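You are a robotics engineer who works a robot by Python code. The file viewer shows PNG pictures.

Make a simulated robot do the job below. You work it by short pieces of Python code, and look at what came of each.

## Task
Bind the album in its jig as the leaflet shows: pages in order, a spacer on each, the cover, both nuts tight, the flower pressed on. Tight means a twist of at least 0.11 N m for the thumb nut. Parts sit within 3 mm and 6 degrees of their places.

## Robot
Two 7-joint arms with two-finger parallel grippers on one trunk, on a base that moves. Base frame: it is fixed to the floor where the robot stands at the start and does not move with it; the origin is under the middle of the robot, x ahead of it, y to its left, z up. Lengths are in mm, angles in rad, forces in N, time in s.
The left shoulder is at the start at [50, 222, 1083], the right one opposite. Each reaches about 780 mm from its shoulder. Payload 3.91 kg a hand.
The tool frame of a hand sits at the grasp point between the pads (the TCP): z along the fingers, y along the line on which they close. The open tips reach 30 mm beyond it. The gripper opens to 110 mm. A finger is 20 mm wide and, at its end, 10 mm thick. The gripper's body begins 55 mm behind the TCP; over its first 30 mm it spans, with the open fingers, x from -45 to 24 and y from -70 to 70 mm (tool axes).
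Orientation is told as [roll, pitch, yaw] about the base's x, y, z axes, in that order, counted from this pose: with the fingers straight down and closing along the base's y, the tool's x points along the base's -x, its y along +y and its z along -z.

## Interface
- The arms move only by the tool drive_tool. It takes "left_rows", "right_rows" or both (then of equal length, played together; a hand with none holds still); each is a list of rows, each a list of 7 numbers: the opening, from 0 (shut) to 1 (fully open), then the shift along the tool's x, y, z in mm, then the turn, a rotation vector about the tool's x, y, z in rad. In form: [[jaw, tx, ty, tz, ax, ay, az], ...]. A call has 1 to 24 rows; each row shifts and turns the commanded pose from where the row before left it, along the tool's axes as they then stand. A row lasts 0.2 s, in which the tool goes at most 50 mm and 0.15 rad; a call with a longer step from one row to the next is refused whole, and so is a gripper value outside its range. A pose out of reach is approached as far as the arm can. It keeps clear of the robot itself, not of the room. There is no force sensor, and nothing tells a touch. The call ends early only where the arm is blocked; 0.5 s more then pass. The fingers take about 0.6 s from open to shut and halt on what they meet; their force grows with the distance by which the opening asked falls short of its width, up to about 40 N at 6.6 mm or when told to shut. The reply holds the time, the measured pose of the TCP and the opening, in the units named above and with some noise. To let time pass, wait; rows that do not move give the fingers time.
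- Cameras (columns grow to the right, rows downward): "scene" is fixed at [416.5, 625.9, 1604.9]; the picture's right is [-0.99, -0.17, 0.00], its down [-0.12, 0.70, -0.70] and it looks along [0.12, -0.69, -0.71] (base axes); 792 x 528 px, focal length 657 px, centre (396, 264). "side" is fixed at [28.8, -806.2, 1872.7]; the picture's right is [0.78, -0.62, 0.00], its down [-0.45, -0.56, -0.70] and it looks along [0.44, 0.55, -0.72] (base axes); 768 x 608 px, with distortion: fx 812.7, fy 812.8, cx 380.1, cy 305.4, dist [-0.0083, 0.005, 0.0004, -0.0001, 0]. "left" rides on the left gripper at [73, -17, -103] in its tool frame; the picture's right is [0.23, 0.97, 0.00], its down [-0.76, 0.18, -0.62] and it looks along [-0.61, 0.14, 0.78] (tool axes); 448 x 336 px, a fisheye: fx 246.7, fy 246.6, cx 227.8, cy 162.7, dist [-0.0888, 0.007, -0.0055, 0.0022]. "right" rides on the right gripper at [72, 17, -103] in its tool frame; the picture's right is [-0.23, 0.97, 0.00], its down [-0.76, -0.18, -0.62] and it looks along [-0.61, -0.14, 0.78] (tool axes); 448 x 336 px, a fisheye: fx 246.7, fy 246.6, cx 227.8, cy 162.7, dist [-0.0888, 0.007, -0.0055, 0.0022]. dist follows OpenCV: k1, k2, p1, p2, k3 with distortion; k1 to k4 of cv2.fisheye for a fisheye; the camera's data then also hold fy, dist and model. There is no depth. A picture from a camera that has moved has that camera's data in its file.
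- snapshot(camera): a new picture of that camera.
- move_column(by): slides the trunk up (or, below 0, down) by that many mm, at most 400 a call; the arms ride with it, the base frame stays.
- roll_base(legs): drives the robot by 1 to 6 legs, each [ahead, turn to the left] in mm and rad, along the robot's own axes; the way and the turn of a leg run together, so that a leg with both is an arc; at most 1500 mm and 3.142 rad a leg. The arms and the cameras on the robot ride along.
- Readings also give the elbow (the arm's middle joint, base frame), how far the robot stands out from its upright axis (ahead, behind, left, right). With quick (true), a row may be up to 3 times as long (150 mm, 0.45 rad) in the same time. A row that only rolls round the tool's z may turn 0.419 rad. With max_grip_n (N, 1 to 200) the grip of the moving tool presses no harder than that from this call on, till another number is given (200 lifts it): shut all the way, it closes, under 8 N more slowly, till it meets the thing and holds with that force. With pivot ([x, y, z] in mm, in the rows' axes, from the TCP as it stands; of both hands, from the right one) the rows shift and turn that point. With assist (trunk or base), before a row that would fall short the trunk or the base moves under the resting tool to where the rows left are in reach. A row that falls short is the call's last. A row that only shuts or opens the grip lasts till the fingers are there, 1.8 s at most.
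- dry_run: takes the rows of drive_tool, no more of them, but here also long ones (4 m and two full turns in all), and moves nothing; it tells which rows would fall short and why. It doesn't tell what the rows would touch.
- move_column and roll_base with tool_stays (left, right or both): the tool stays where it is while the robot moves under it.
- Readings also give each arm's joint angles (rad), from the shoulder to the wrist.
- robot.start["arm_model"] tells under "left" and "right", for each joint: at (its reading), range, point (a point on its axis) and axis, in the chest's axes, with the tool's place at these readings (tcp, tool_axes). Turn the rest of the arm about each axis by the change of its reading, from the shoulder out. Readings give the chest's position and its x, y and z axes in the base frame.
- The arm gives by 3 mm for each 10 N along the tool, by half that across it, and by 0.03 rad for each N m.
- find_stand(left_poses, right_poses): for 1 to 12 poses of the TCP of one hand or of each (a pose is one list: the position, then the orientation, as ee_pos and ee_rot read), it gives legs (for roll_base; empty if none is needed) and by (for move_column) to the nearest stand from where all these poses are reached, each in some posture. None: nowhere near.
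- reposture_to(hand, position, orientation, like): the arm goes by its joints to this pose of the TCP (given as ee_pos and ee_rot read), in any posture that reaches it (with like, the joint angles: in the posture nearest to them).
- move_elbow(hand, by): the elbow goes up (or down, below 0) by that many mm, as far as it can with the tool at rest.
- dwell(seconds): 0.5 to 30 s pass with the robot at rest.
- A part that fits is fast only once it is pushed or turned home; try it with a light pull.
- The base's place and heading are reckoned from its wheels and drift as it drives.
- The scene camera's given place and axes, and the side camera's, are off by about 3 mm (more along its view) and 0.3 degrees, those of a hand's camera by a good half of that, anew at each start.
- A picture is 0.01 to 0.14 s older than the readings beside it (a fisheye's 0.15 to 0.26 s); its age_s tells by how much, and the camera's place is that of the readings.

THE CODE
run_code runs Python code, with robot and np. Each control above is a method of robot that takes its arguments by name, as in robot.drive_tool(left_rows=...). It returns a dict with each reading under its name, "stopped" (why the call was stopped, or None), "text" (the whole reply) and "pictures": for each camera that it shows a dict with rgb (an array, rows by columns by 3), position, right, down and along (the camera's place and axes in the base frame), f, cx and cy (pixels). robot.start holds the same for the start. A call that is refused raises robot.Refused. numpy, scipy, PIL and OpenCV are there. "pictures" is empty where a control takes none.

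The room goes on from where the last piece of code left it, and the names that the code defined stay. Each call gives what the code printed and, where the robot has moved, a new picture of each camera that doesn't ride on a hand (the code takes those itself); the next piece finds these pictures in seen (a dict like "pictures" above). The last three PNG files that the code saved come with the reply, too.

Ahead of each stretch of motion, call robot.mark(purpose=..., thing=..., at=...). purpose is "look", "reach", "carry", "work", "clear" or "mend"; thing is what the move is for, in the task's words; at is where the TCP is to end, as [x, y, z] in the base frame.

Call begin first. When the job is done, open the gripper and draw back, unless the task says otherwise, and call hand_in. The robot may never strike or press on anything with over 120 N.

Request:
begin()

```text
The code runs in /workdir/runs/start0.
time: 0.0
left_ee_pos: [365.7, 174.3, 1071.7]
left_ee_rot: [0.0, 0.0, 0.003]
left_opening: 109.9
left_joint angles: [1.876, 0.792, -1.309, 1.934, -1.178, 1.927, -1.897]
left_elbow: [263.9, 419.7, 1155.9]
right_ee_pos: [328.7, -90.9, 1041.2]
right_ee_rot: [-0.001, -0.001, 0.001]
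right_opening: 109.8
right_joint angles: [1.616, 0.501, -1.075, 2.032, -1.285, 2.011, -1.536]
right_elbow: [316.7, -351.2, 1104.5]
trunk travel left (down, up): [-325.0, 157.0]
robot x, y, heading: [-1.8, 3.0, -0.001]
stands out: [410.0, 293.0, 486.0, 417.0]
chest position: [0.1, -0.2, 1083.1]
chest axes: [[1.0, 0.0, 0.0], [0.0, 1.0, 0.0], [0.0, 0.0, 1.0]]
at 0 s; pictures: scene, side
```

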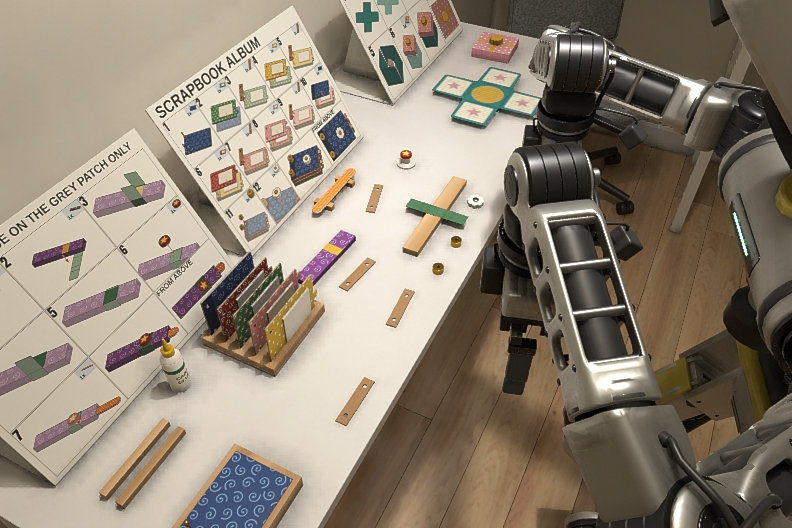

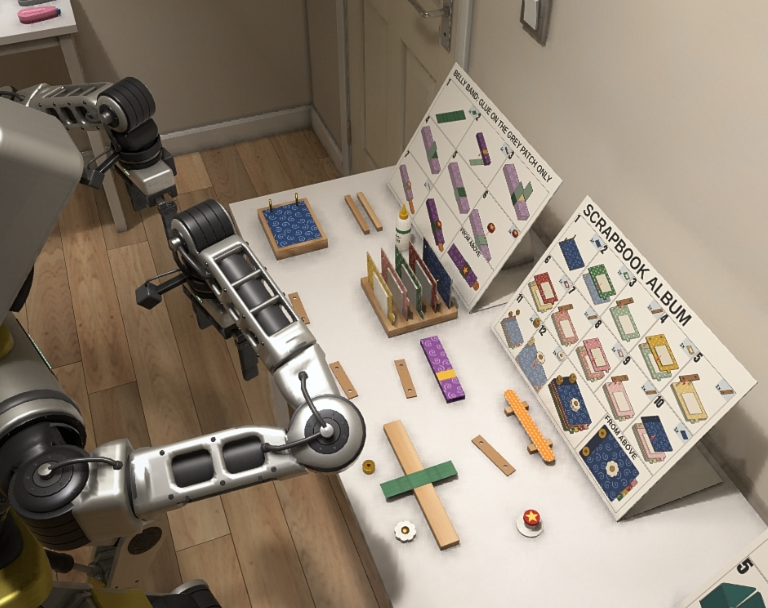

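```python
from PIL import Image
import cv2
print(robot.start.keys())
print(robot.start['text'])
P=robot.start['pictures']
for k,v in P.items():
    print(k,{a:(b if a!='rgb' else b.shape) for a,b in v.items()})
print(robot.start['arm_model'])
def crop(img,box,s,name):
    im=Image.fromarray(img).crop(box); im=im.resize((int(im.width*s),int(im.height*s)),Image.LANCZOS); im.save(name)
crop(P['scene']['rgb'],(140,0,370,260),5,'a.png')
crop(P['side']['rgb'],(480,185,768,530),4,'b.png')
```

```text
dict_keys(['stopped', 'text', 'time', 'left_ee_pos', 'left_ee_rot', 'left_opening', 'left_joint angles', 'left_elbow', 'right_ee_pos', 'right_ee_rot', 'right_opening', 'right_joint angles', 'right_elbow', 'trunk travel left (down, up)', 'robot x, y, heading', 'stands out', 'chest position', 'chest axes', 'pictures', 'arm_model'])
time: 0.0
left_ee_pos: [365.7, 174.3, 1071.7]
left_ee_rot: [0.0, 0.0, 0.003]
left_opening: 109.9
left_joint angles: [1.876, 0.792, -1.309, 1.934, -1.178, 1.927, -1.897]
left_elbow: [263.9, 419.7, 1155.9]
right_ee_pos: [328.7, -90.9, 1041.2]
right_ee_rot: [-0.001, -0.001, 0.001]
right_opening: 109.8
right_joint angles: [1.616, 0.501, -1.075, 2.032, -1.285, 2.011, -1.536]
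right_elbow: [316.7, -351.2, 1104.5]
trunk travel left (down, up): [-325.0, 157.0]
robot x, y, heading: [-1.8, 3.0, -0.001]
stands out: [410.0, 293.0, 486.0, 417.0]
chest position: [0.1, -0.2, 1083.1]
chest axes: [[1.0, 0.0, 0.0], [0.0, 1.0, 0.0], [0.0, 0.0, 1.0]]
scene {'position': array([ 416.5,  625.9, 1604.9]), 'right': array([-0.9862, -0.1657,  0.    ]), 'down': array([-0.1181,  0.7027, -0.7016]), 'along': array([ 0.1162, -0.6919, -0.7126]), 'f': 656.7, 'cx': 396.0, 'cy': 264.0, 'age_s': 0.062, 'rgb': (528, 792, 3)}
right {'position': array([ 256.3,  -74. , 1147.2]), 'right': array([ 2.262e-01,  9.741e-01, -1.000e-04]), 'down': array([ 0.7628, -0.1771,  0.6219]), 'along': array([ 0.6058, -0.1407, -0.7831]), 'f': 246.7, 'cx': 227.8, 'cy': 162.7, 'fy': 246.6, 'dist': array([-0.0888,  0.007 , -0.0055,  0.0022]), 'model': 'fisheye', 'age_s': 0.236, 'rgb': (336, 448, 3)}
left {'position': array([ 292.4,  156. , 1176.6]), 'right': array([-0.2279,  0.9737, -0.0028]), 'down': array([0.7605, 0.1798, 0.6239]), 'along': array([ 0.608 ,  0.1401, -0.7815]), 'f': 246.7, 'cx': 227.8, 'cy': 162.7, 'fy': 246.6, 'dist': array([-0.0888,  0.007 , -0.0055,  0.0022]), 'model': 'fisheye', 'age_s': 0.221, 'rgb': (336, 448, 3)}
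side {'position': array([  28.8, -806.2, 1872.7]), 'right': array([ 0.7824, -0.6227,  0.    ]), 'down': array([-0.4455, -0.5598, -0.6987]), 'along': array([ 0.4351,  0.5467, -0.7154]), 'f': 812.7, 'cx': 380.1, 'cy': 305.4, 'fy': 812.8, 'dist': array([-0.0083,  0.005 ,  0.0004, -0.0001,  0.    ]), 'model': 'radial', 'age_s': 0.06, 'rgb': (608, 768, 3)}
{'left': {'at': [1.87605, 0.7922, -1.30882, 1.93435, -1.17845, 1.92702, -1.89752], 'range': [[-1.15192, 2.96706], [-0.40143, 2.56563], [-2.56563, 2.56563], [0.03491, 2.51327], [-2.86234, 2.86234], [-2.00713, 2.00713], [-3.00197, 3.00197]], 'point': [[50.0, 157.8, 0.0], [50.0, 222.2, 0.0], [109.8, 285.8, 18.8], [260.9, 420.5, 71.9], [305.4, 347.3, 111.2], [364.5, 173.5, 179.6], [364.5, 173.5, 124.6]], 'axis': [[0.0, -1.0, 0.0], [-0.3006, 0.0, 0.9538], [-0.6698, -0.7119, -0.2111], [0.4662, -0.1819, -0.8658], [-0.302, 0.8871, -0.3491], [0.9466, 0.3224, 0.0004], [-0.0005, 0.0003, 1.0]], 'slides': [False, False, False, False, False, False, False], 'tcp': [364.6, 173.5, -10.4], 'tool_axes': [[-1.0, -0.0016, -0.0005], [-0.0016, 1.0, -0.0003], [0.0005, -0.0003, -1.0]]}, 'right': {'at': [1.61617, 0.50039, -1.07442, 2.03209, -1.28369, 2.00992, -1.53537], 'range': [[-1.15192, 2.96706], [-0.40143, 2.56563], [-2.56563, 2.56563], [0.03491, 2.51327], [-2.86234, 2.86234], [-2.00713, 2.00713], [-3.00197, 3.00197]], 'point': [[50.0, -157.8, 0.0], [50.0, -222.2, 0.0], [128.3, -265.1, 3.5], [318.8, -349.6, 21.7], [335.2, -268.0, 66.0], [328.9, -90.8, 149.4], [328.9, -90.8, 94.4]], 'axis': [[0.0, -1.0, 0.0], [0.0453, 0.0, -0.999], [0.8765, -0.4797, 0.0397], [-0.268, -0.4178, 0.8681], [-0.032, 0.9044, 0.4254], [-0.9994, -0.0356, 0.0004], [-0.0004, 0.0003, -1.0]], 'slides': [False, False, False, False, False, False, False], 'tcp': [328.8, -90.8,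 -40.6], 'tool_axes': [[-1.0, -0.0001, 0.0004], [-0.0001, 1.0, 0.0003], [-0.0004, 0.0003, -1.0]]}}
at 0 s; pictures: a.png, b.png
```

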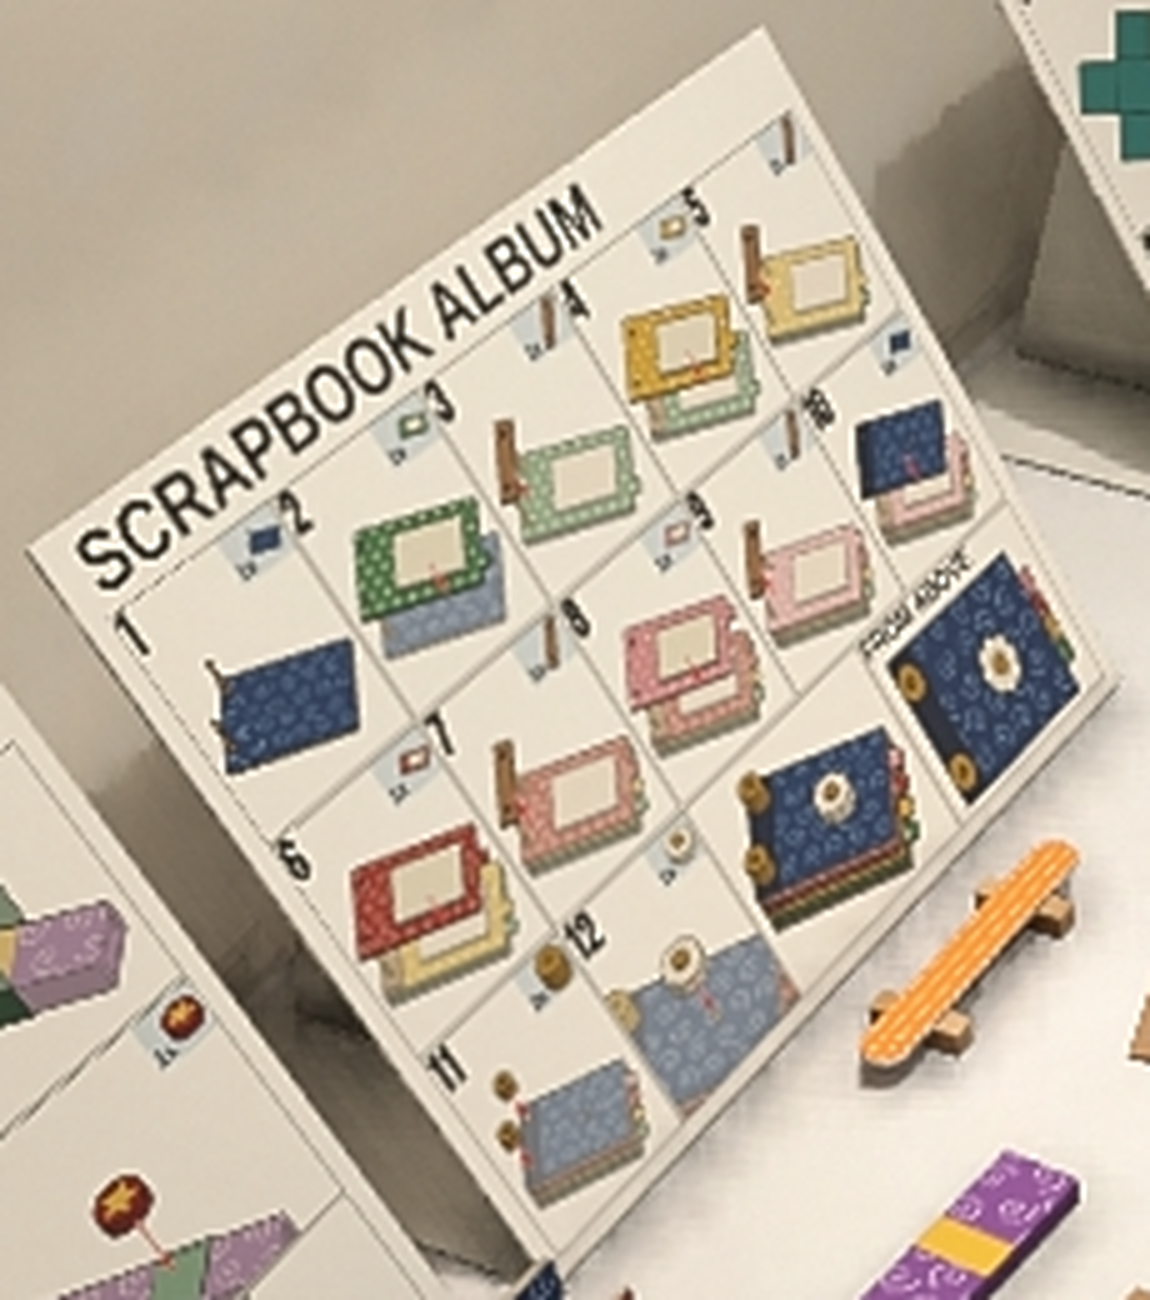

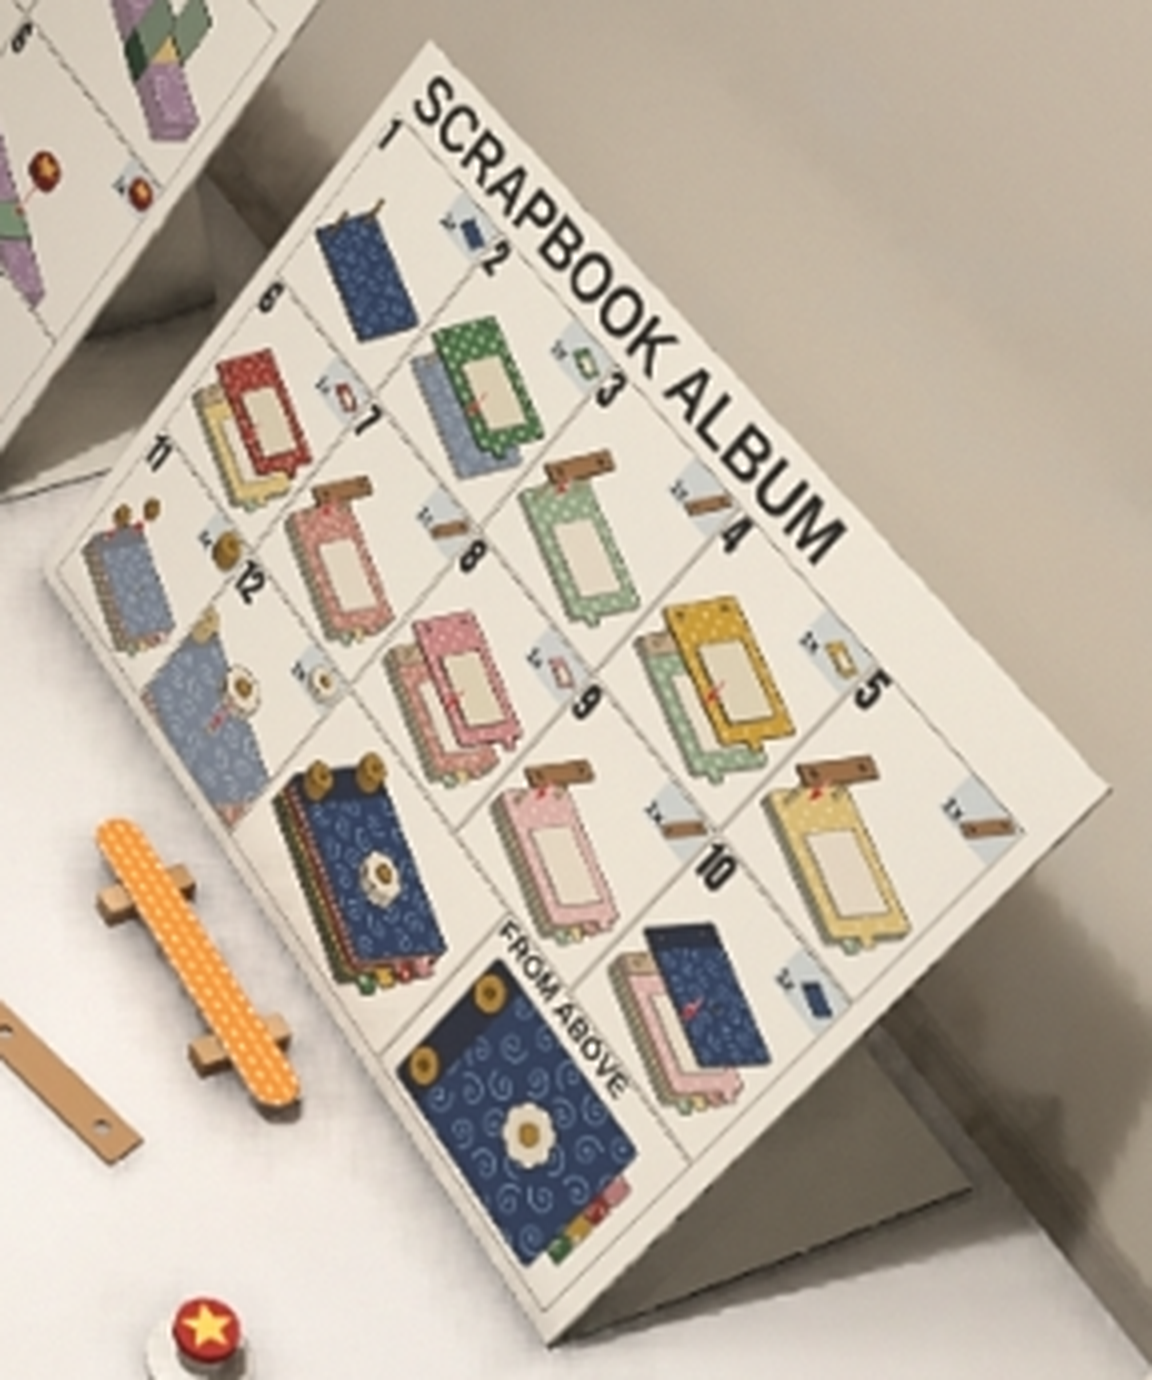

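```python
crop(P['scene']['rgb'],(180,230,350,390),7,'a.png')
crop(P['side']['rgb'],(340,200,480,350),8,'b.png')
crop(P['side']['rgb'],(240,180,350,280),10,'c.png')
```

```text
at 0 s; pictures: a.png, b.png, c.png
```

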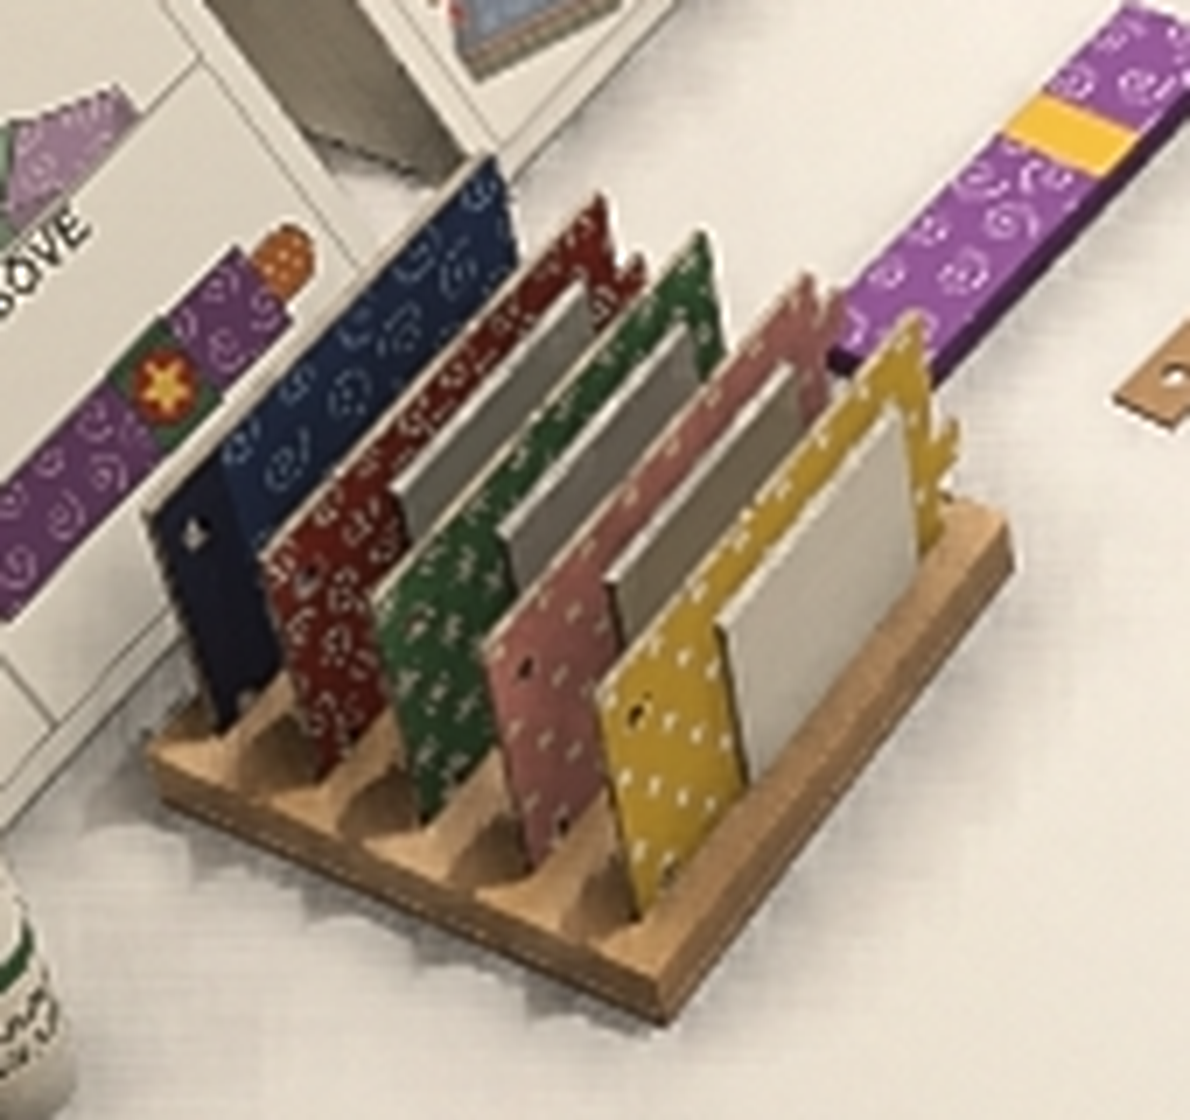

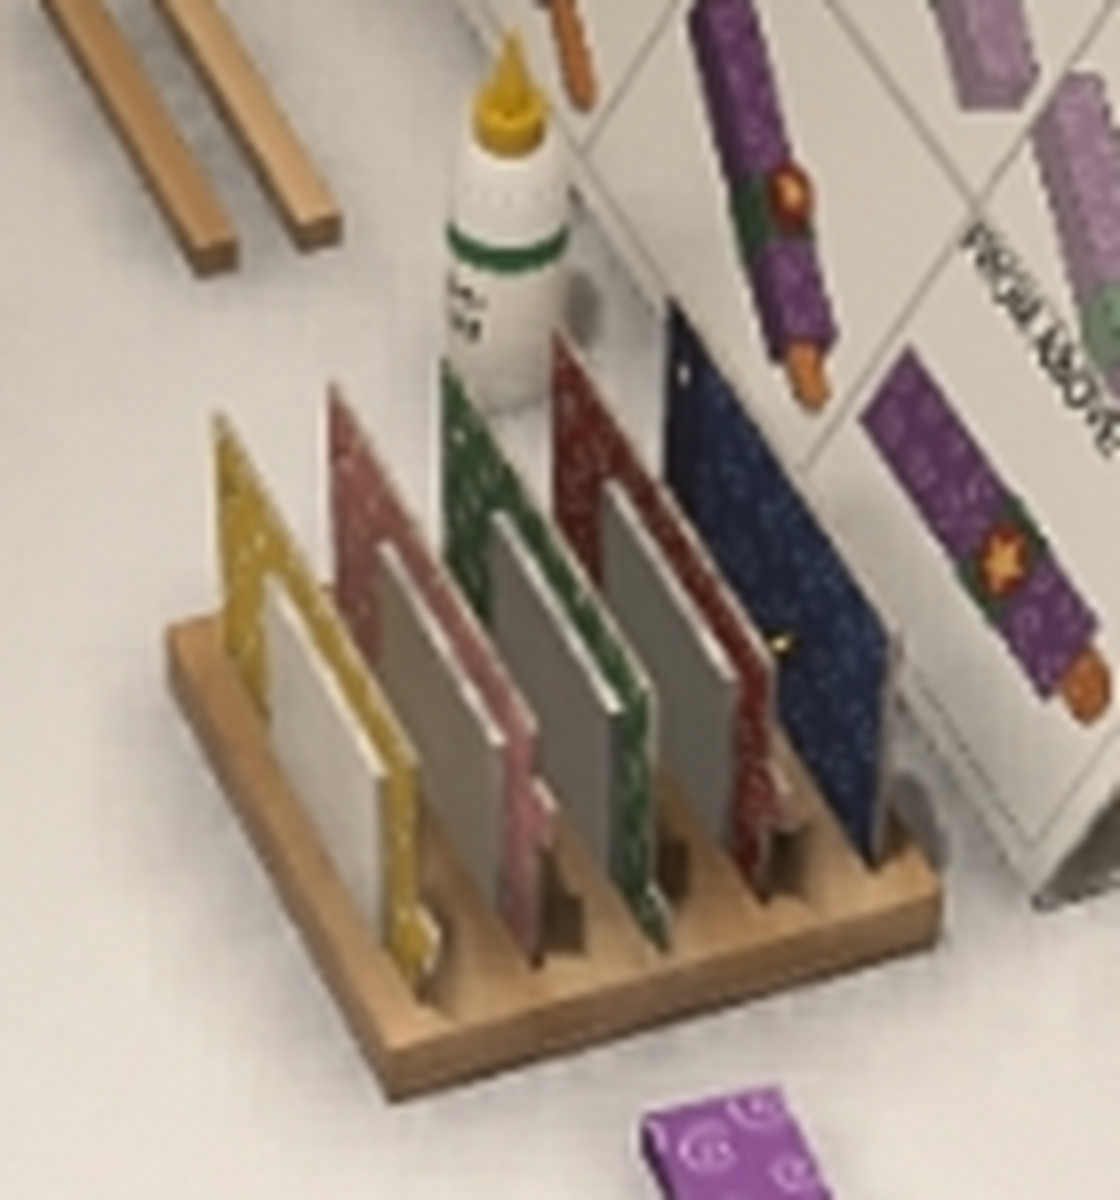

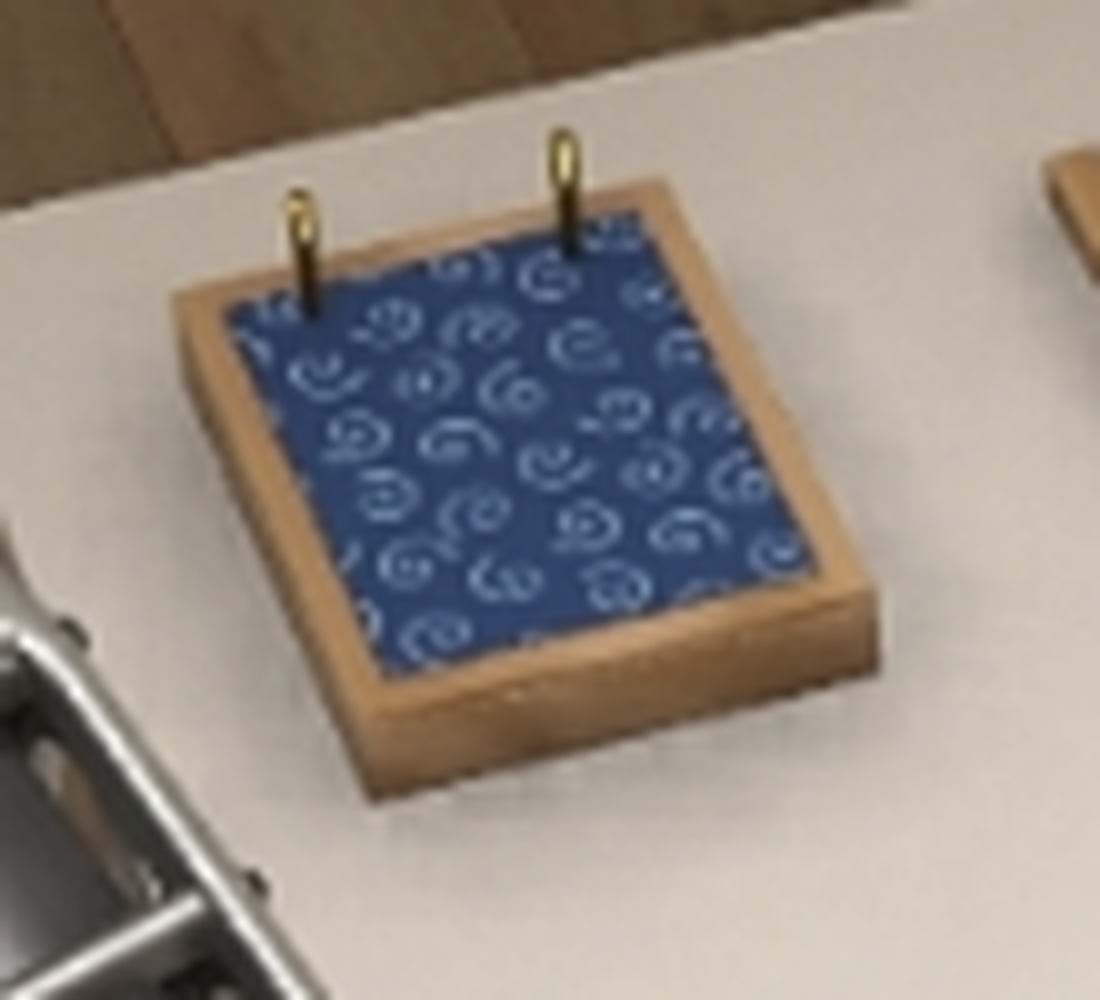

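```python
crop(P['left']['rgb'],(0,0,448,336),3,'a.png')
crop(P['right']['rgb'],(0,0,448,336),3,'b.png')
crop(P['scene']['rgb'],(320,130,510,340),6,'c.png')
```

```text
at 0 s; pictures: a.png, b.png, c.png
```

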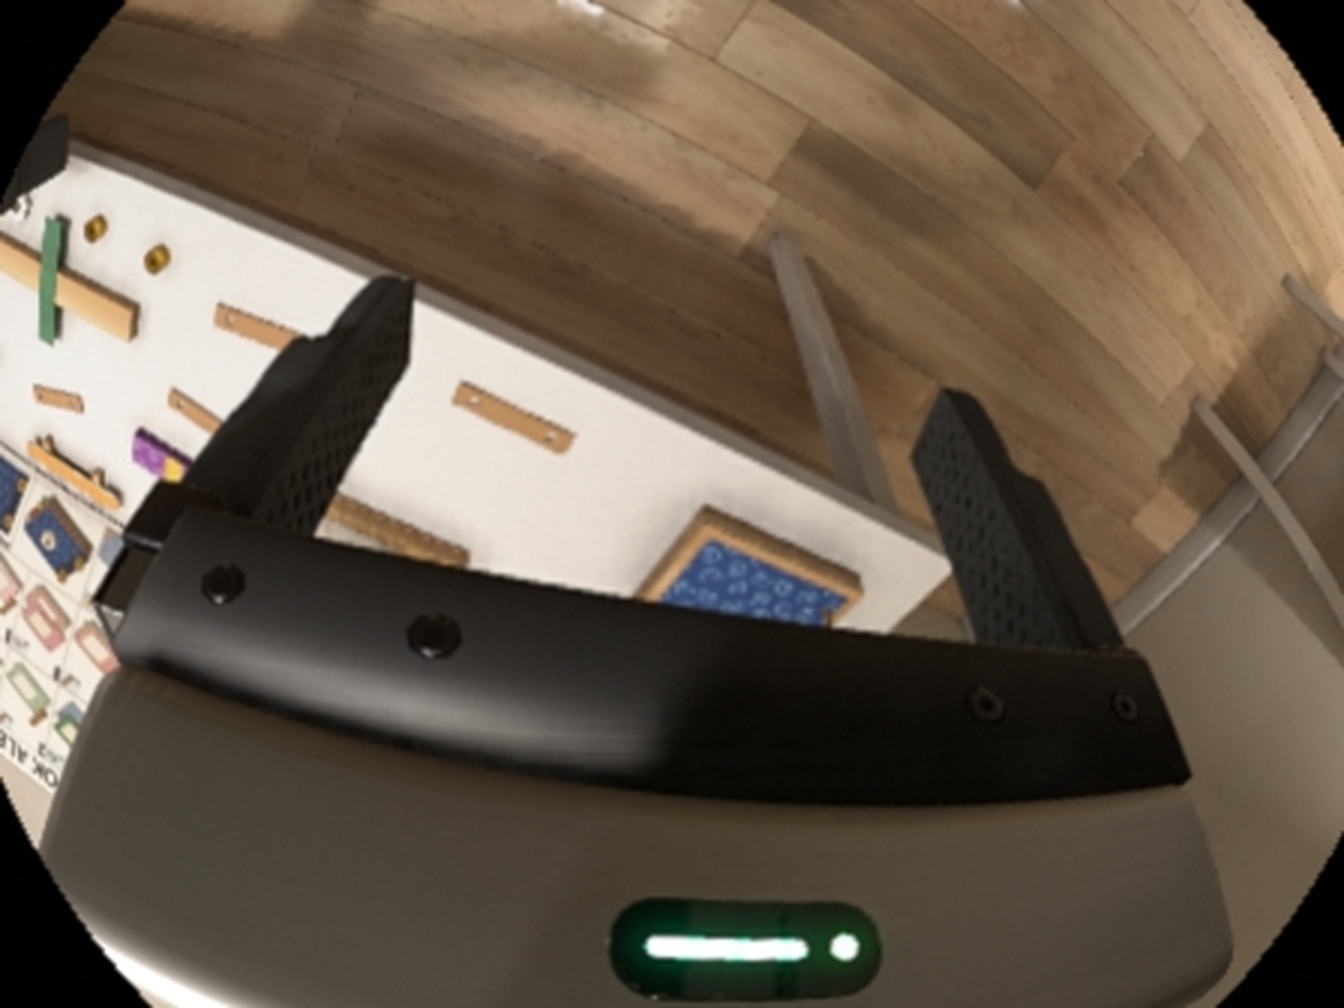

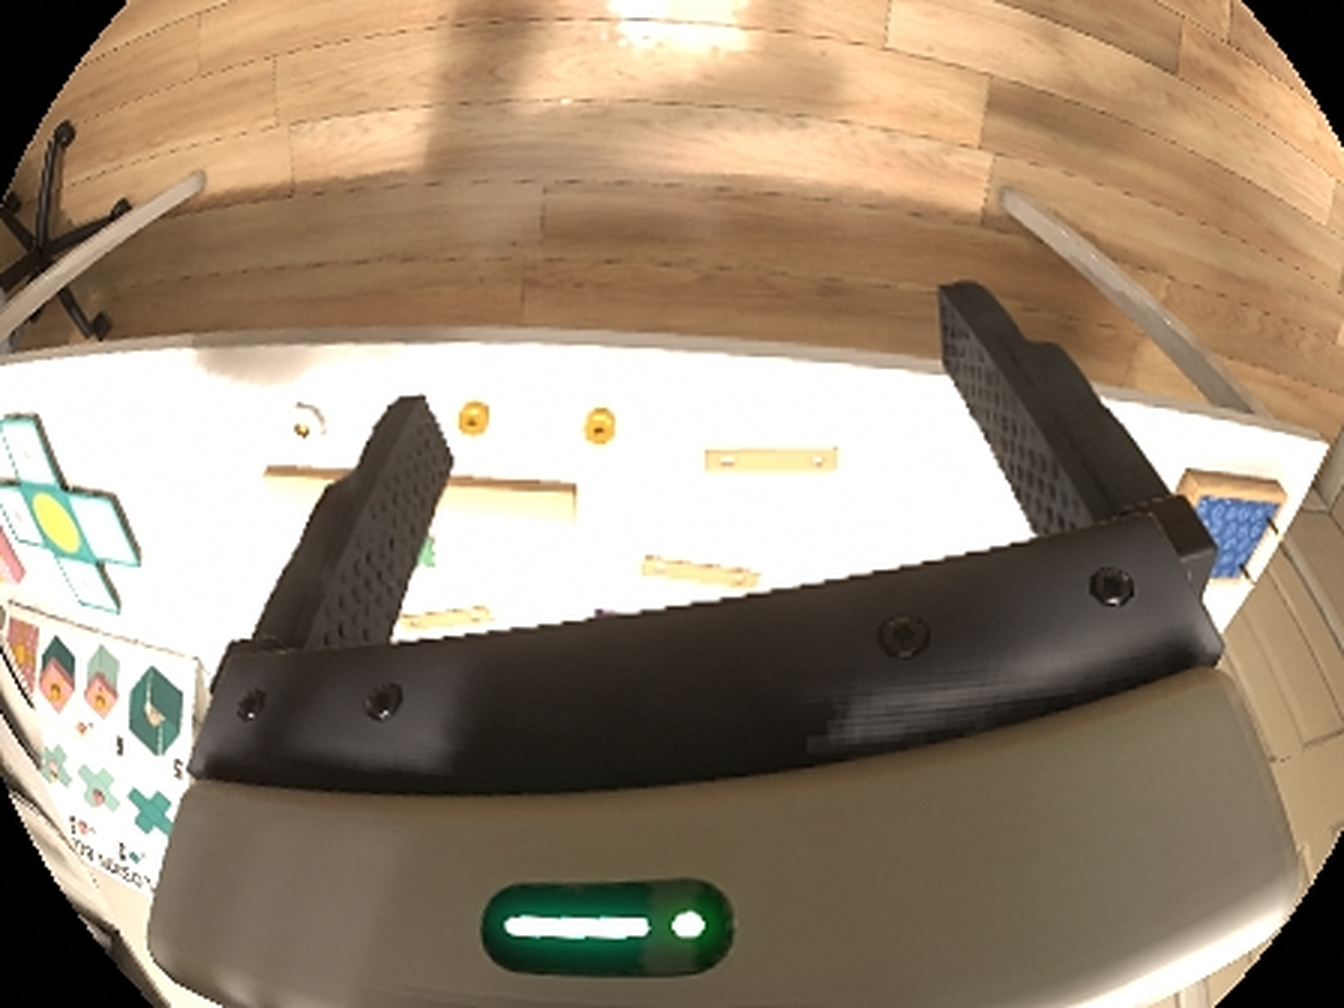

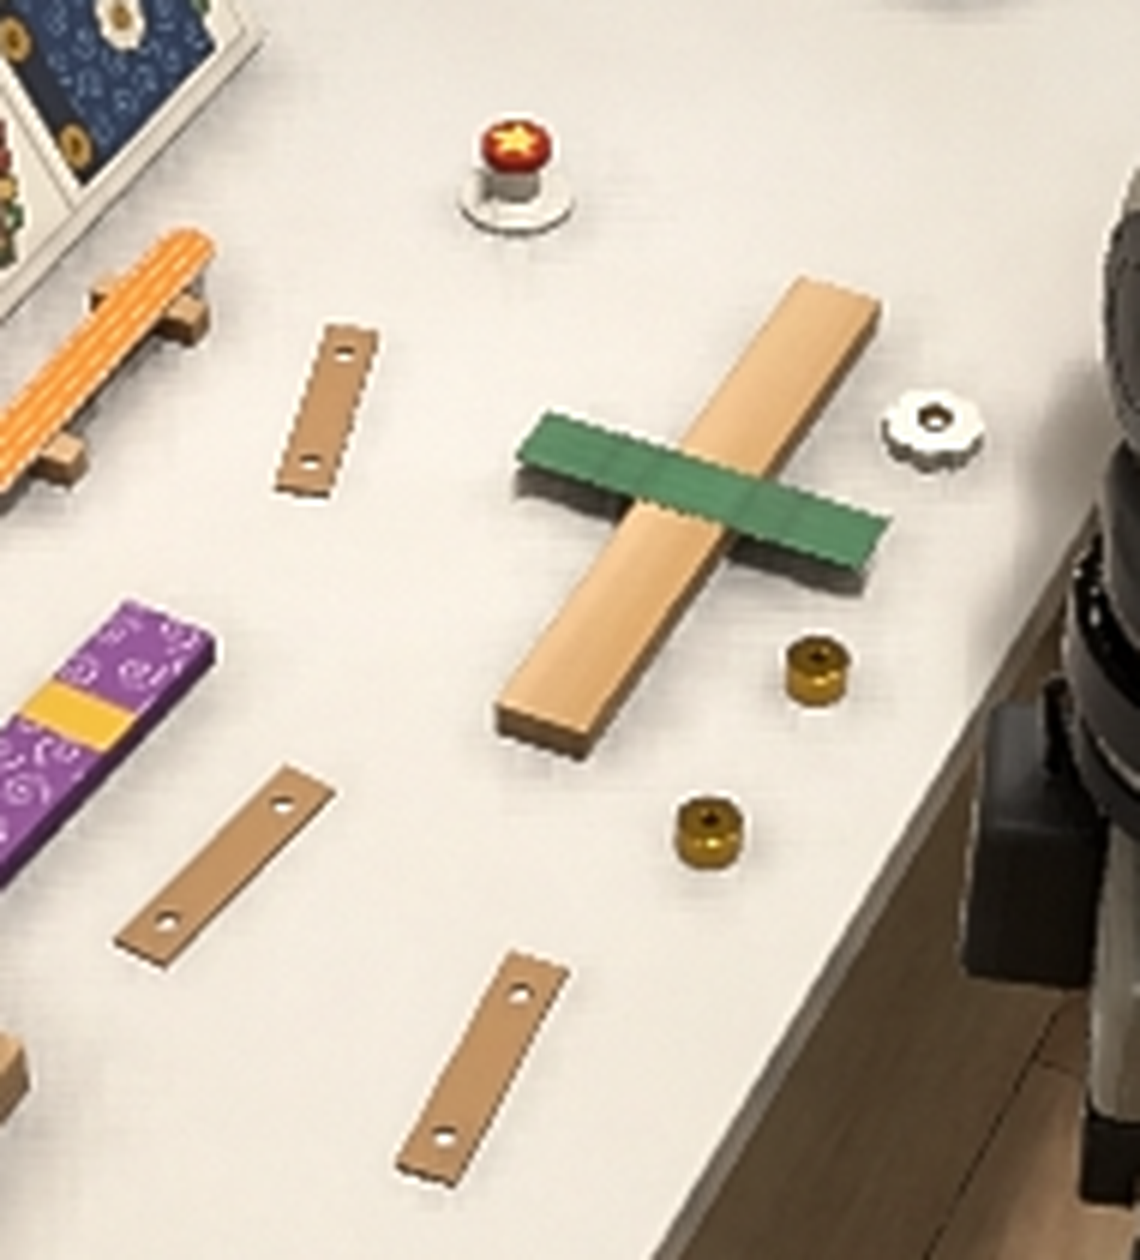

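```python
from scipy.spatial.transform import Rotation as Rot
from scipy.optimize import least_squares
np.set_printoptions(precision=2,suppress=True,linewidth=160)
def camR(c):
    R=np.array([c['right'],c['down'],c['along']],float)
    U,_,Vt=np.linalg.svd(R); return U@Vt
def proj(c,X):
    X=np.asarray(X,float); sh=X.shape[:-1]; X=X.reshape(-1,3)
    p=(X-c['position'])@camR(c).T
    m=c.get('model'); f=c['f']; fy=c.get('fy',f)
    if m=='fisheye':
        r=np.hypot(p[:,0],p[:,1])+1e-12; th=np.arctan2(r,p[:,2]); k=c['dist']
        td=th*(1+k[0]*th**2+k[1]*th**4+k[2]*th**6+k[3]*th**8)
        x=p[:,0]/r*td; y=p[:,1]/r*td
    else:
        x=p[:,0]/p[:,2]; y=p[:,1]/p[:,2]
        if m=='radial':
            k1,k2,p1,p2,k3=c['dist']; r2=x*x+y*y; s=1+k1*r2+k2*r2**2+k3*r2**3
            x,y=x*s+2*p1*x*y+p2*(r2+2*x*x), y*s+p1*(r2+2*y*y)+2*p2*x*y
    return np.stack([f*x+c['cx'],fy*y+c['cy']],-1).reshape(sh+(2,))
def ray(c,uv):
    u,v=uv; f=c['f']; fy=c.get('fy',f); x=(u-c['cx'])/f; y=(v-c['cy'])/fy; m=c.get('model')
    if m=='fisheye':
        td=np.hypot(x,y)+1e-12; th=td; k=c['dist']
        for _ in range(30): th=td/(1+k[0]*th**2+k[1]*th**4+k[2]*th**6+k[3]*th**8)
        d=np.array([x/td*np.sin(th),y/td*np.sin(th),np.cos(th)])
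    else:
        if m=='radial':
            k1,k2,p1,p2,k3=c['dist']; x0,y0=x,y
            for _ in range(10):
                r2=x*x+y*y; s=1+k1*r2+k2*r2**2+k3*r2**3
                x,y=(x0-2*p1*x*y-p2*(r2+2*x*x))/s,(y0-p1*(r2+2*y*y)-2*p2*x*y)/s
        d=np.array([x,y,1.]); d/=np.linalg.norm(d)
    return camR(c).T@d
def onz(c,uv,z):
    d=ray(c,uv); return c['position']+d*(z-c['position'][2])/d[2]
def tri(obs):
    A=np.zeros((3,3));b=np.zeros(3)
    for c,uv in obs:
        d=ray(c,uv);M=np.eye(3)-np.outer(d,d);A+=M;b+=M@c['position']
    X=np.linalg.solve(A,b)
    return X,[float(np.round(np.linalg.norm(proj(c,X)-uv),2)) for c,uv in obs]
def avg(cam,n=6):
    L=[robot.snapshot(camera=cam)['pictures'][cam] for _ in range(n)]
    c=dict(L[-1]); c['rgb']=np.mean([l['rgb'] for l in L],0).round().astype(np.uint8)
    for k in ['position','right','down','along']: c[k]=np.mean([l[k] for l in L],0)
    return c
S0=avg('scene');D0=avg('side')
def ortho(c,x0,x1,y0,y1,z,s=2):
    # picture up = +x, picture left=+y
    xs=np.arange(x1,x0,-1/s); ys=np.arange(y1,y0,-1/s)
    X,Y=np.meshgrid(xs,ys,indexing='ij')
    uv=proj(c,np.stack([X,Y,np.full_like(X,z)],-1)).astype(np.float32)
    return cv2.remap(c['rgb'],uv[...,0]-OFF,uv[...,1]-OFF,cv2.INTER_CUBIC)
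OFF=0.5
crop(D0['rgb'],(320,330,560,570),5,'a.png')
crop(S0['rgb'],(80,360,400,528),4,'b.png')
```

```text
at 0 s; pictures: a.png, b.png
```

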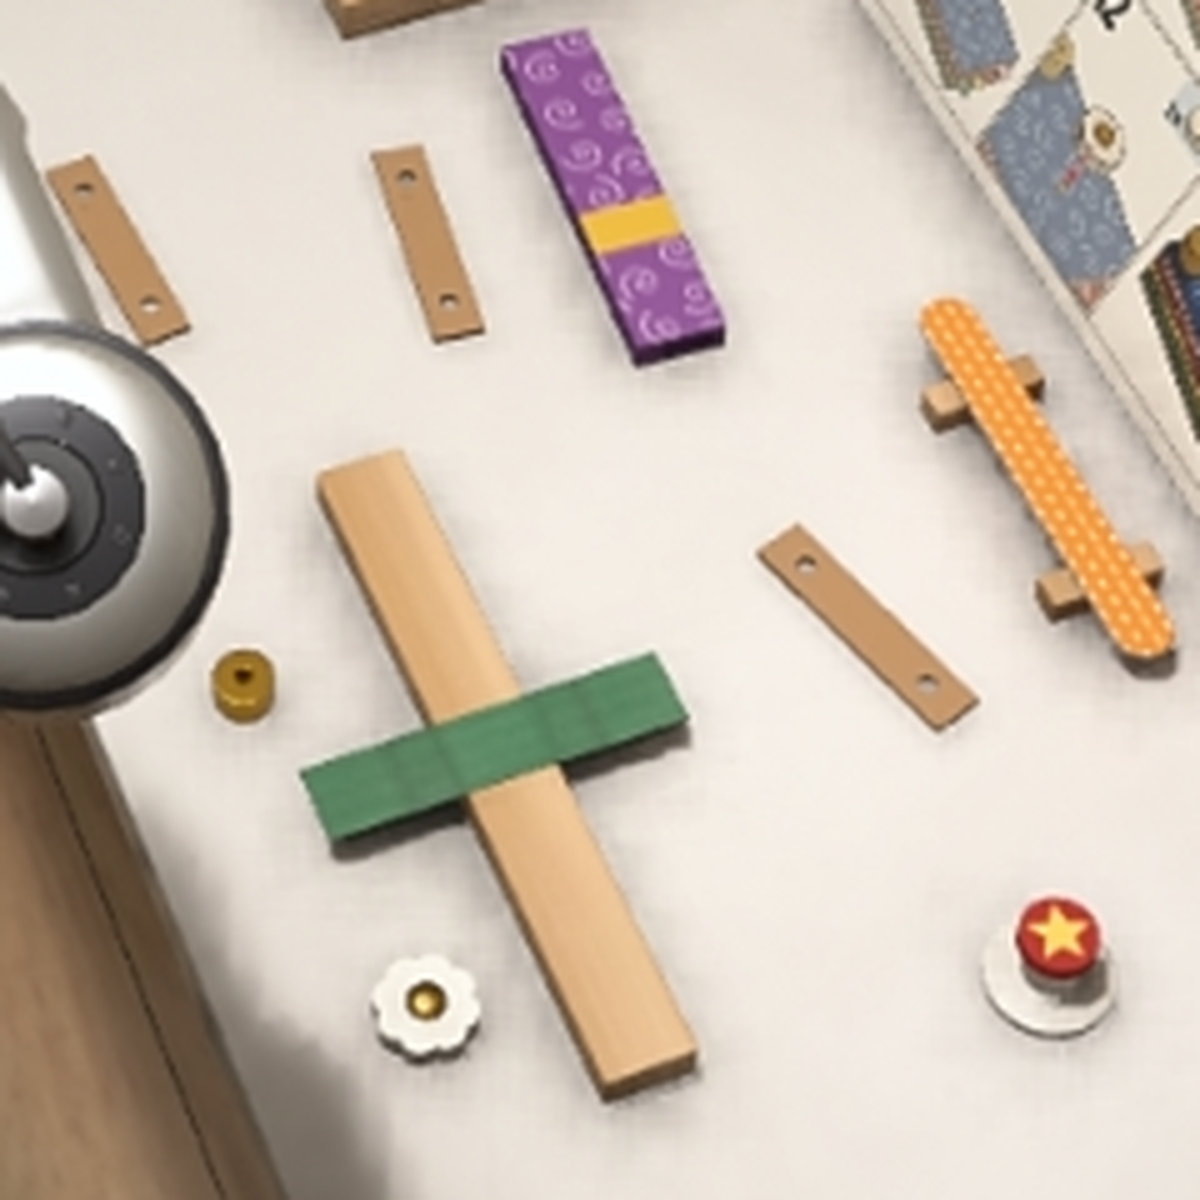

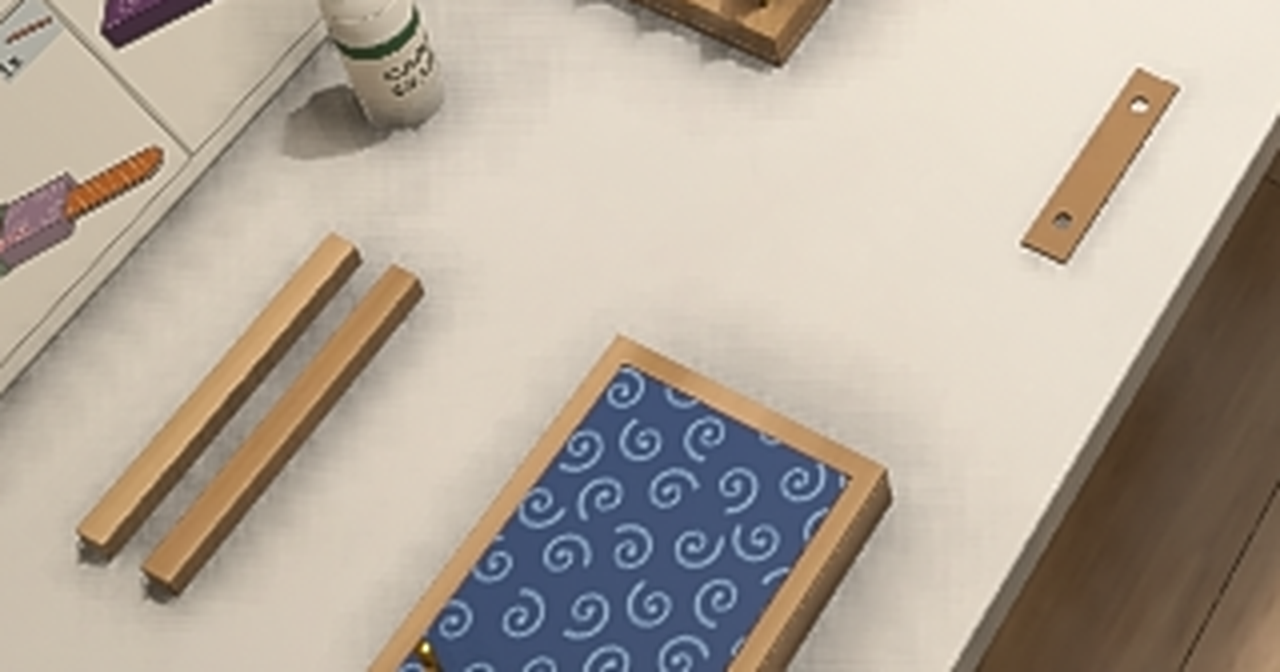

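```python
def q(o,s,p): return np.array([o[0]+p[0]/s,o[1]+p[1]/s])
sc=lambda p:q((320,130),6,p); sd=lambda p:q((320,330),5,p)
sr=lambda p:q((180,230),7,p); dr=lambda p:q((340,200),8,p)
sj=lambda p:q((80,360),4,p); dj=lambda p:q((240,180),10,p)
pairs={'spB_a':(sc((443,1136)),sd((84,188))),'spB_b':(sc((520,993)),sd((150,304))),
'spC_a':(sc((167,919)),sd((407,177))),'spC_b':(sc((283,802)),sd((449,301))),
'spD_a':(sc((310,461)),sd((806,564))),'spD_b':(sc((344,353)),sd((927,683))),
'nut2':(sc((818,657)),sd((243,677))),'flower':(sc((935,417)),sd((427,1000))),'star':(sc((517,142)),sd((1059,933))),
'bar1':(sc((499,706)),sd((403,450))),'bar2':(sc((589,733)),sd((318,475))),'bar3':(sc((802,277)),sd((696,1049))),
'g1':(sc((516,458)),sd((654,652))),'g2':(sc((863,571)),sd((300,774))),'g3':(sc((889,521)),sd((332,840))),'g4':(sc((547,411)),sd((689,717))),
'yel_L':(sr((601,688)),dr((216,412))),'yel_R':(sr((917,313)),dr((414,757))),
'pink_L':(sr((485,650)),dr((332,383))),'pink_R':(sr((808,272)),dr((535,724))),
'grn_L':(sr((375,605)),dr((444,356))),'grn_R':(sr((702,230)),dr((651,690))),
'red_L':(sr((262,560)),dr((557,328))),'red_R':(sr((602,194)),dr((772,660))),
'cov_L':(sr((146,513)),dr((672,298))),'cov_R':(sr((492,154)),dr((895,630))),
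'phY_L':(sr((718,625)),dr((268,580))),'phY_R':(sr((893,412)),dr((378,775))),
'rack_FL':(sr((661,985)),dr((166,630))),'rack_FR':(sr((1006,516)),dr((390,1047))),
'jig_BR':(sj((620,336)),dj((876,583))),'jig_FR':(sj((888,469)),dj((364,718))),
'bc_BR':(sj((624,364)),dj((822,573))),'bc_FR':(sj((853,478)),dj((388,680))),
'postB_top':(sj((428,648)),dj((563,135))),
}
T={}
for k,(a,b) in pairs.items():
    T[k],e=tri([(S0,a),(D0,b)]); print(k,T[k],e)
```

```text
spB_a [534.86 -46.56 785.1 ] [1.27, 1.19]
spB_b [ 522.32 -101.43  784.66] [1.17, 1.16]
spC_a [ 625.83 -112.73  784.87] [1.32, 1.29]
spC_b [ 602.27 -163.87  784.87] [1.17, 1.21]
spD_a [ 623.93 -316.86  783.66] [0.99, 1.19]
spD_b [ 623.24 -372.94  783.12] [0.85, 1.07]
nut2 [ 453.25 -242.34  792.82] [0.72, 0.83]
flower [ 427.83 -362.48  790.98] [0.71, 0.94]
star [ 580.52 -467.31  805.68] [0.84, 1.17]
bar1 [ 545.87 -206.43  792.83] [1.58, 1.72]
bar2 [ 517.49 -197.77  794.39] [1.46, 1.59]
bar3 [ 477.5  -424.24  793.87] [0.77, 1.07]
g1 [ 557.5  -316.29  794.91] [1.17, 1.42]
g2 [ 444.13 -281.39  794.57] [1.07, 1.29]
g3 [ 437.88 -305.4   794.74] [0.79, 0.98]
g4 [ 550.78 -340.56  794.8 ] [0.87, 1.08]
yel_L [697.95  75.83 878.33] [1.59, 1.23]
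yel_R [662.8  -38.15 877.18] [1.99, 1.75]
pink_L [725.58  68.52 876.5 ] [1.92, 1.48]
pink_R [689.88 -46.58 876.97] [2.01, 1.77]
grn_L [752.12  60.25 875.84] [1.9, 1.47]
grn_R [716.32 -54.72 877.53] [1.89, 1.67]
red_L [779.56  52.05 875.2 ] [1.75, 1.35]
red_R [743.08 -63.54 876.44] [2.39, 2.12]
cov_L [807.98  43.7  875.  ] [1.49, 1.16]
cov_R [771.73 -72.58 875.46] [2.18, 1.93]
phY_L [685.85  40.92 858.88] [1.25, 1.01]
phY_R [665.39 -23.74 859.48] [1.43, 1.25]
rack_FL [692.52  91.53 799.84] [2.42, 1.88]
rack_FR [650.42 -47.09 801.19] [1.36, 1.24]
jig_BR [707.76 219.66 806.17] [2.73, 1.84]
jig_FR [606.26 250.67 805.51] [2.75, 1.82]
bc_BR [702.3  229.43 805.76] [2.16, 1.44]
bc_FR [615.99 256.12 806.49] [2.48, 1.63]
postB_top [718.82 342.66 837.7 ] [3.57, 2.05]
at 0 s; pictures: none, as the robot has not moved
```

```python
a=ortho(S0,350,900,-550,450,783,1.3); b=ortho(D0,350,900,-550,450,783,1.3)
Image.fromarray(a).save('a.png');Image.fromarray(b).save('b.png')
for n,p,z in [('bcBL',(638,211),806),('bcFL',(224,309),806),('jBL',(664,176),806),('jFL',(172,296),806),('pF',(311,316),806),('pB',(571,254),806),('pFt',(299,192),838),('pBt',(563,130),838),('jFRbot',(372,802),783),('jBRbot',(880,668),783),('bcBR',(822,573),806),('bcFR',(388,680),806)]:
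    print(n,onz(D0,dj(p),z))
for n,p in [('spA_a',(1063,219)),('spA_b',(1139,103)),('c',(1021,243)),('c',(1063,263)),('c',(1180,88)),('c',(1140,68))]: print(n,onz(S0,sj(p),785))
print(onz(S0,sc((709,820)),793))
print(onz(S0,(168,340),783+110), tri([(S0,(167,339)),(D0,dr((513,30)))]))
```

```text
bcBL [742.76 347.96 806.  ]
bcFL [657.18 374.68 806.  ]
jBL [753.79 354.26 806.  ]
jFL [651.05 385.   806.  ]
pF [670.01 361.53 806.  ]
pB [723.64 344.87 806.  ]
pFt [670.76 361.56 838.  ]
pBt [724.49 344.91 838.  ]
jFRbot [609.92 251.51 783.  ]
jBRbot [712.18 221.15 783.  ]
bcBR [705.46 229.83 806.  ]
bcFR [619.8 257.  806. ]
spA_a [570.96 139.85 785.  ]
spA_b [553.95  87.12 785.  ]
c [583.52 151.84 785.  ]
c [567.07 157.2  785.  ]
c [540.22  78.09 785.  ]
c [556.67  71.8  785.  ]
[ 475.99 -168.14  793.  ]
[815.55 129.9  893.  ] (array([824.01, 125.4 , 892.57]), [4.06, 2.85])
at 0 s; pictures: a.png, b.png
```

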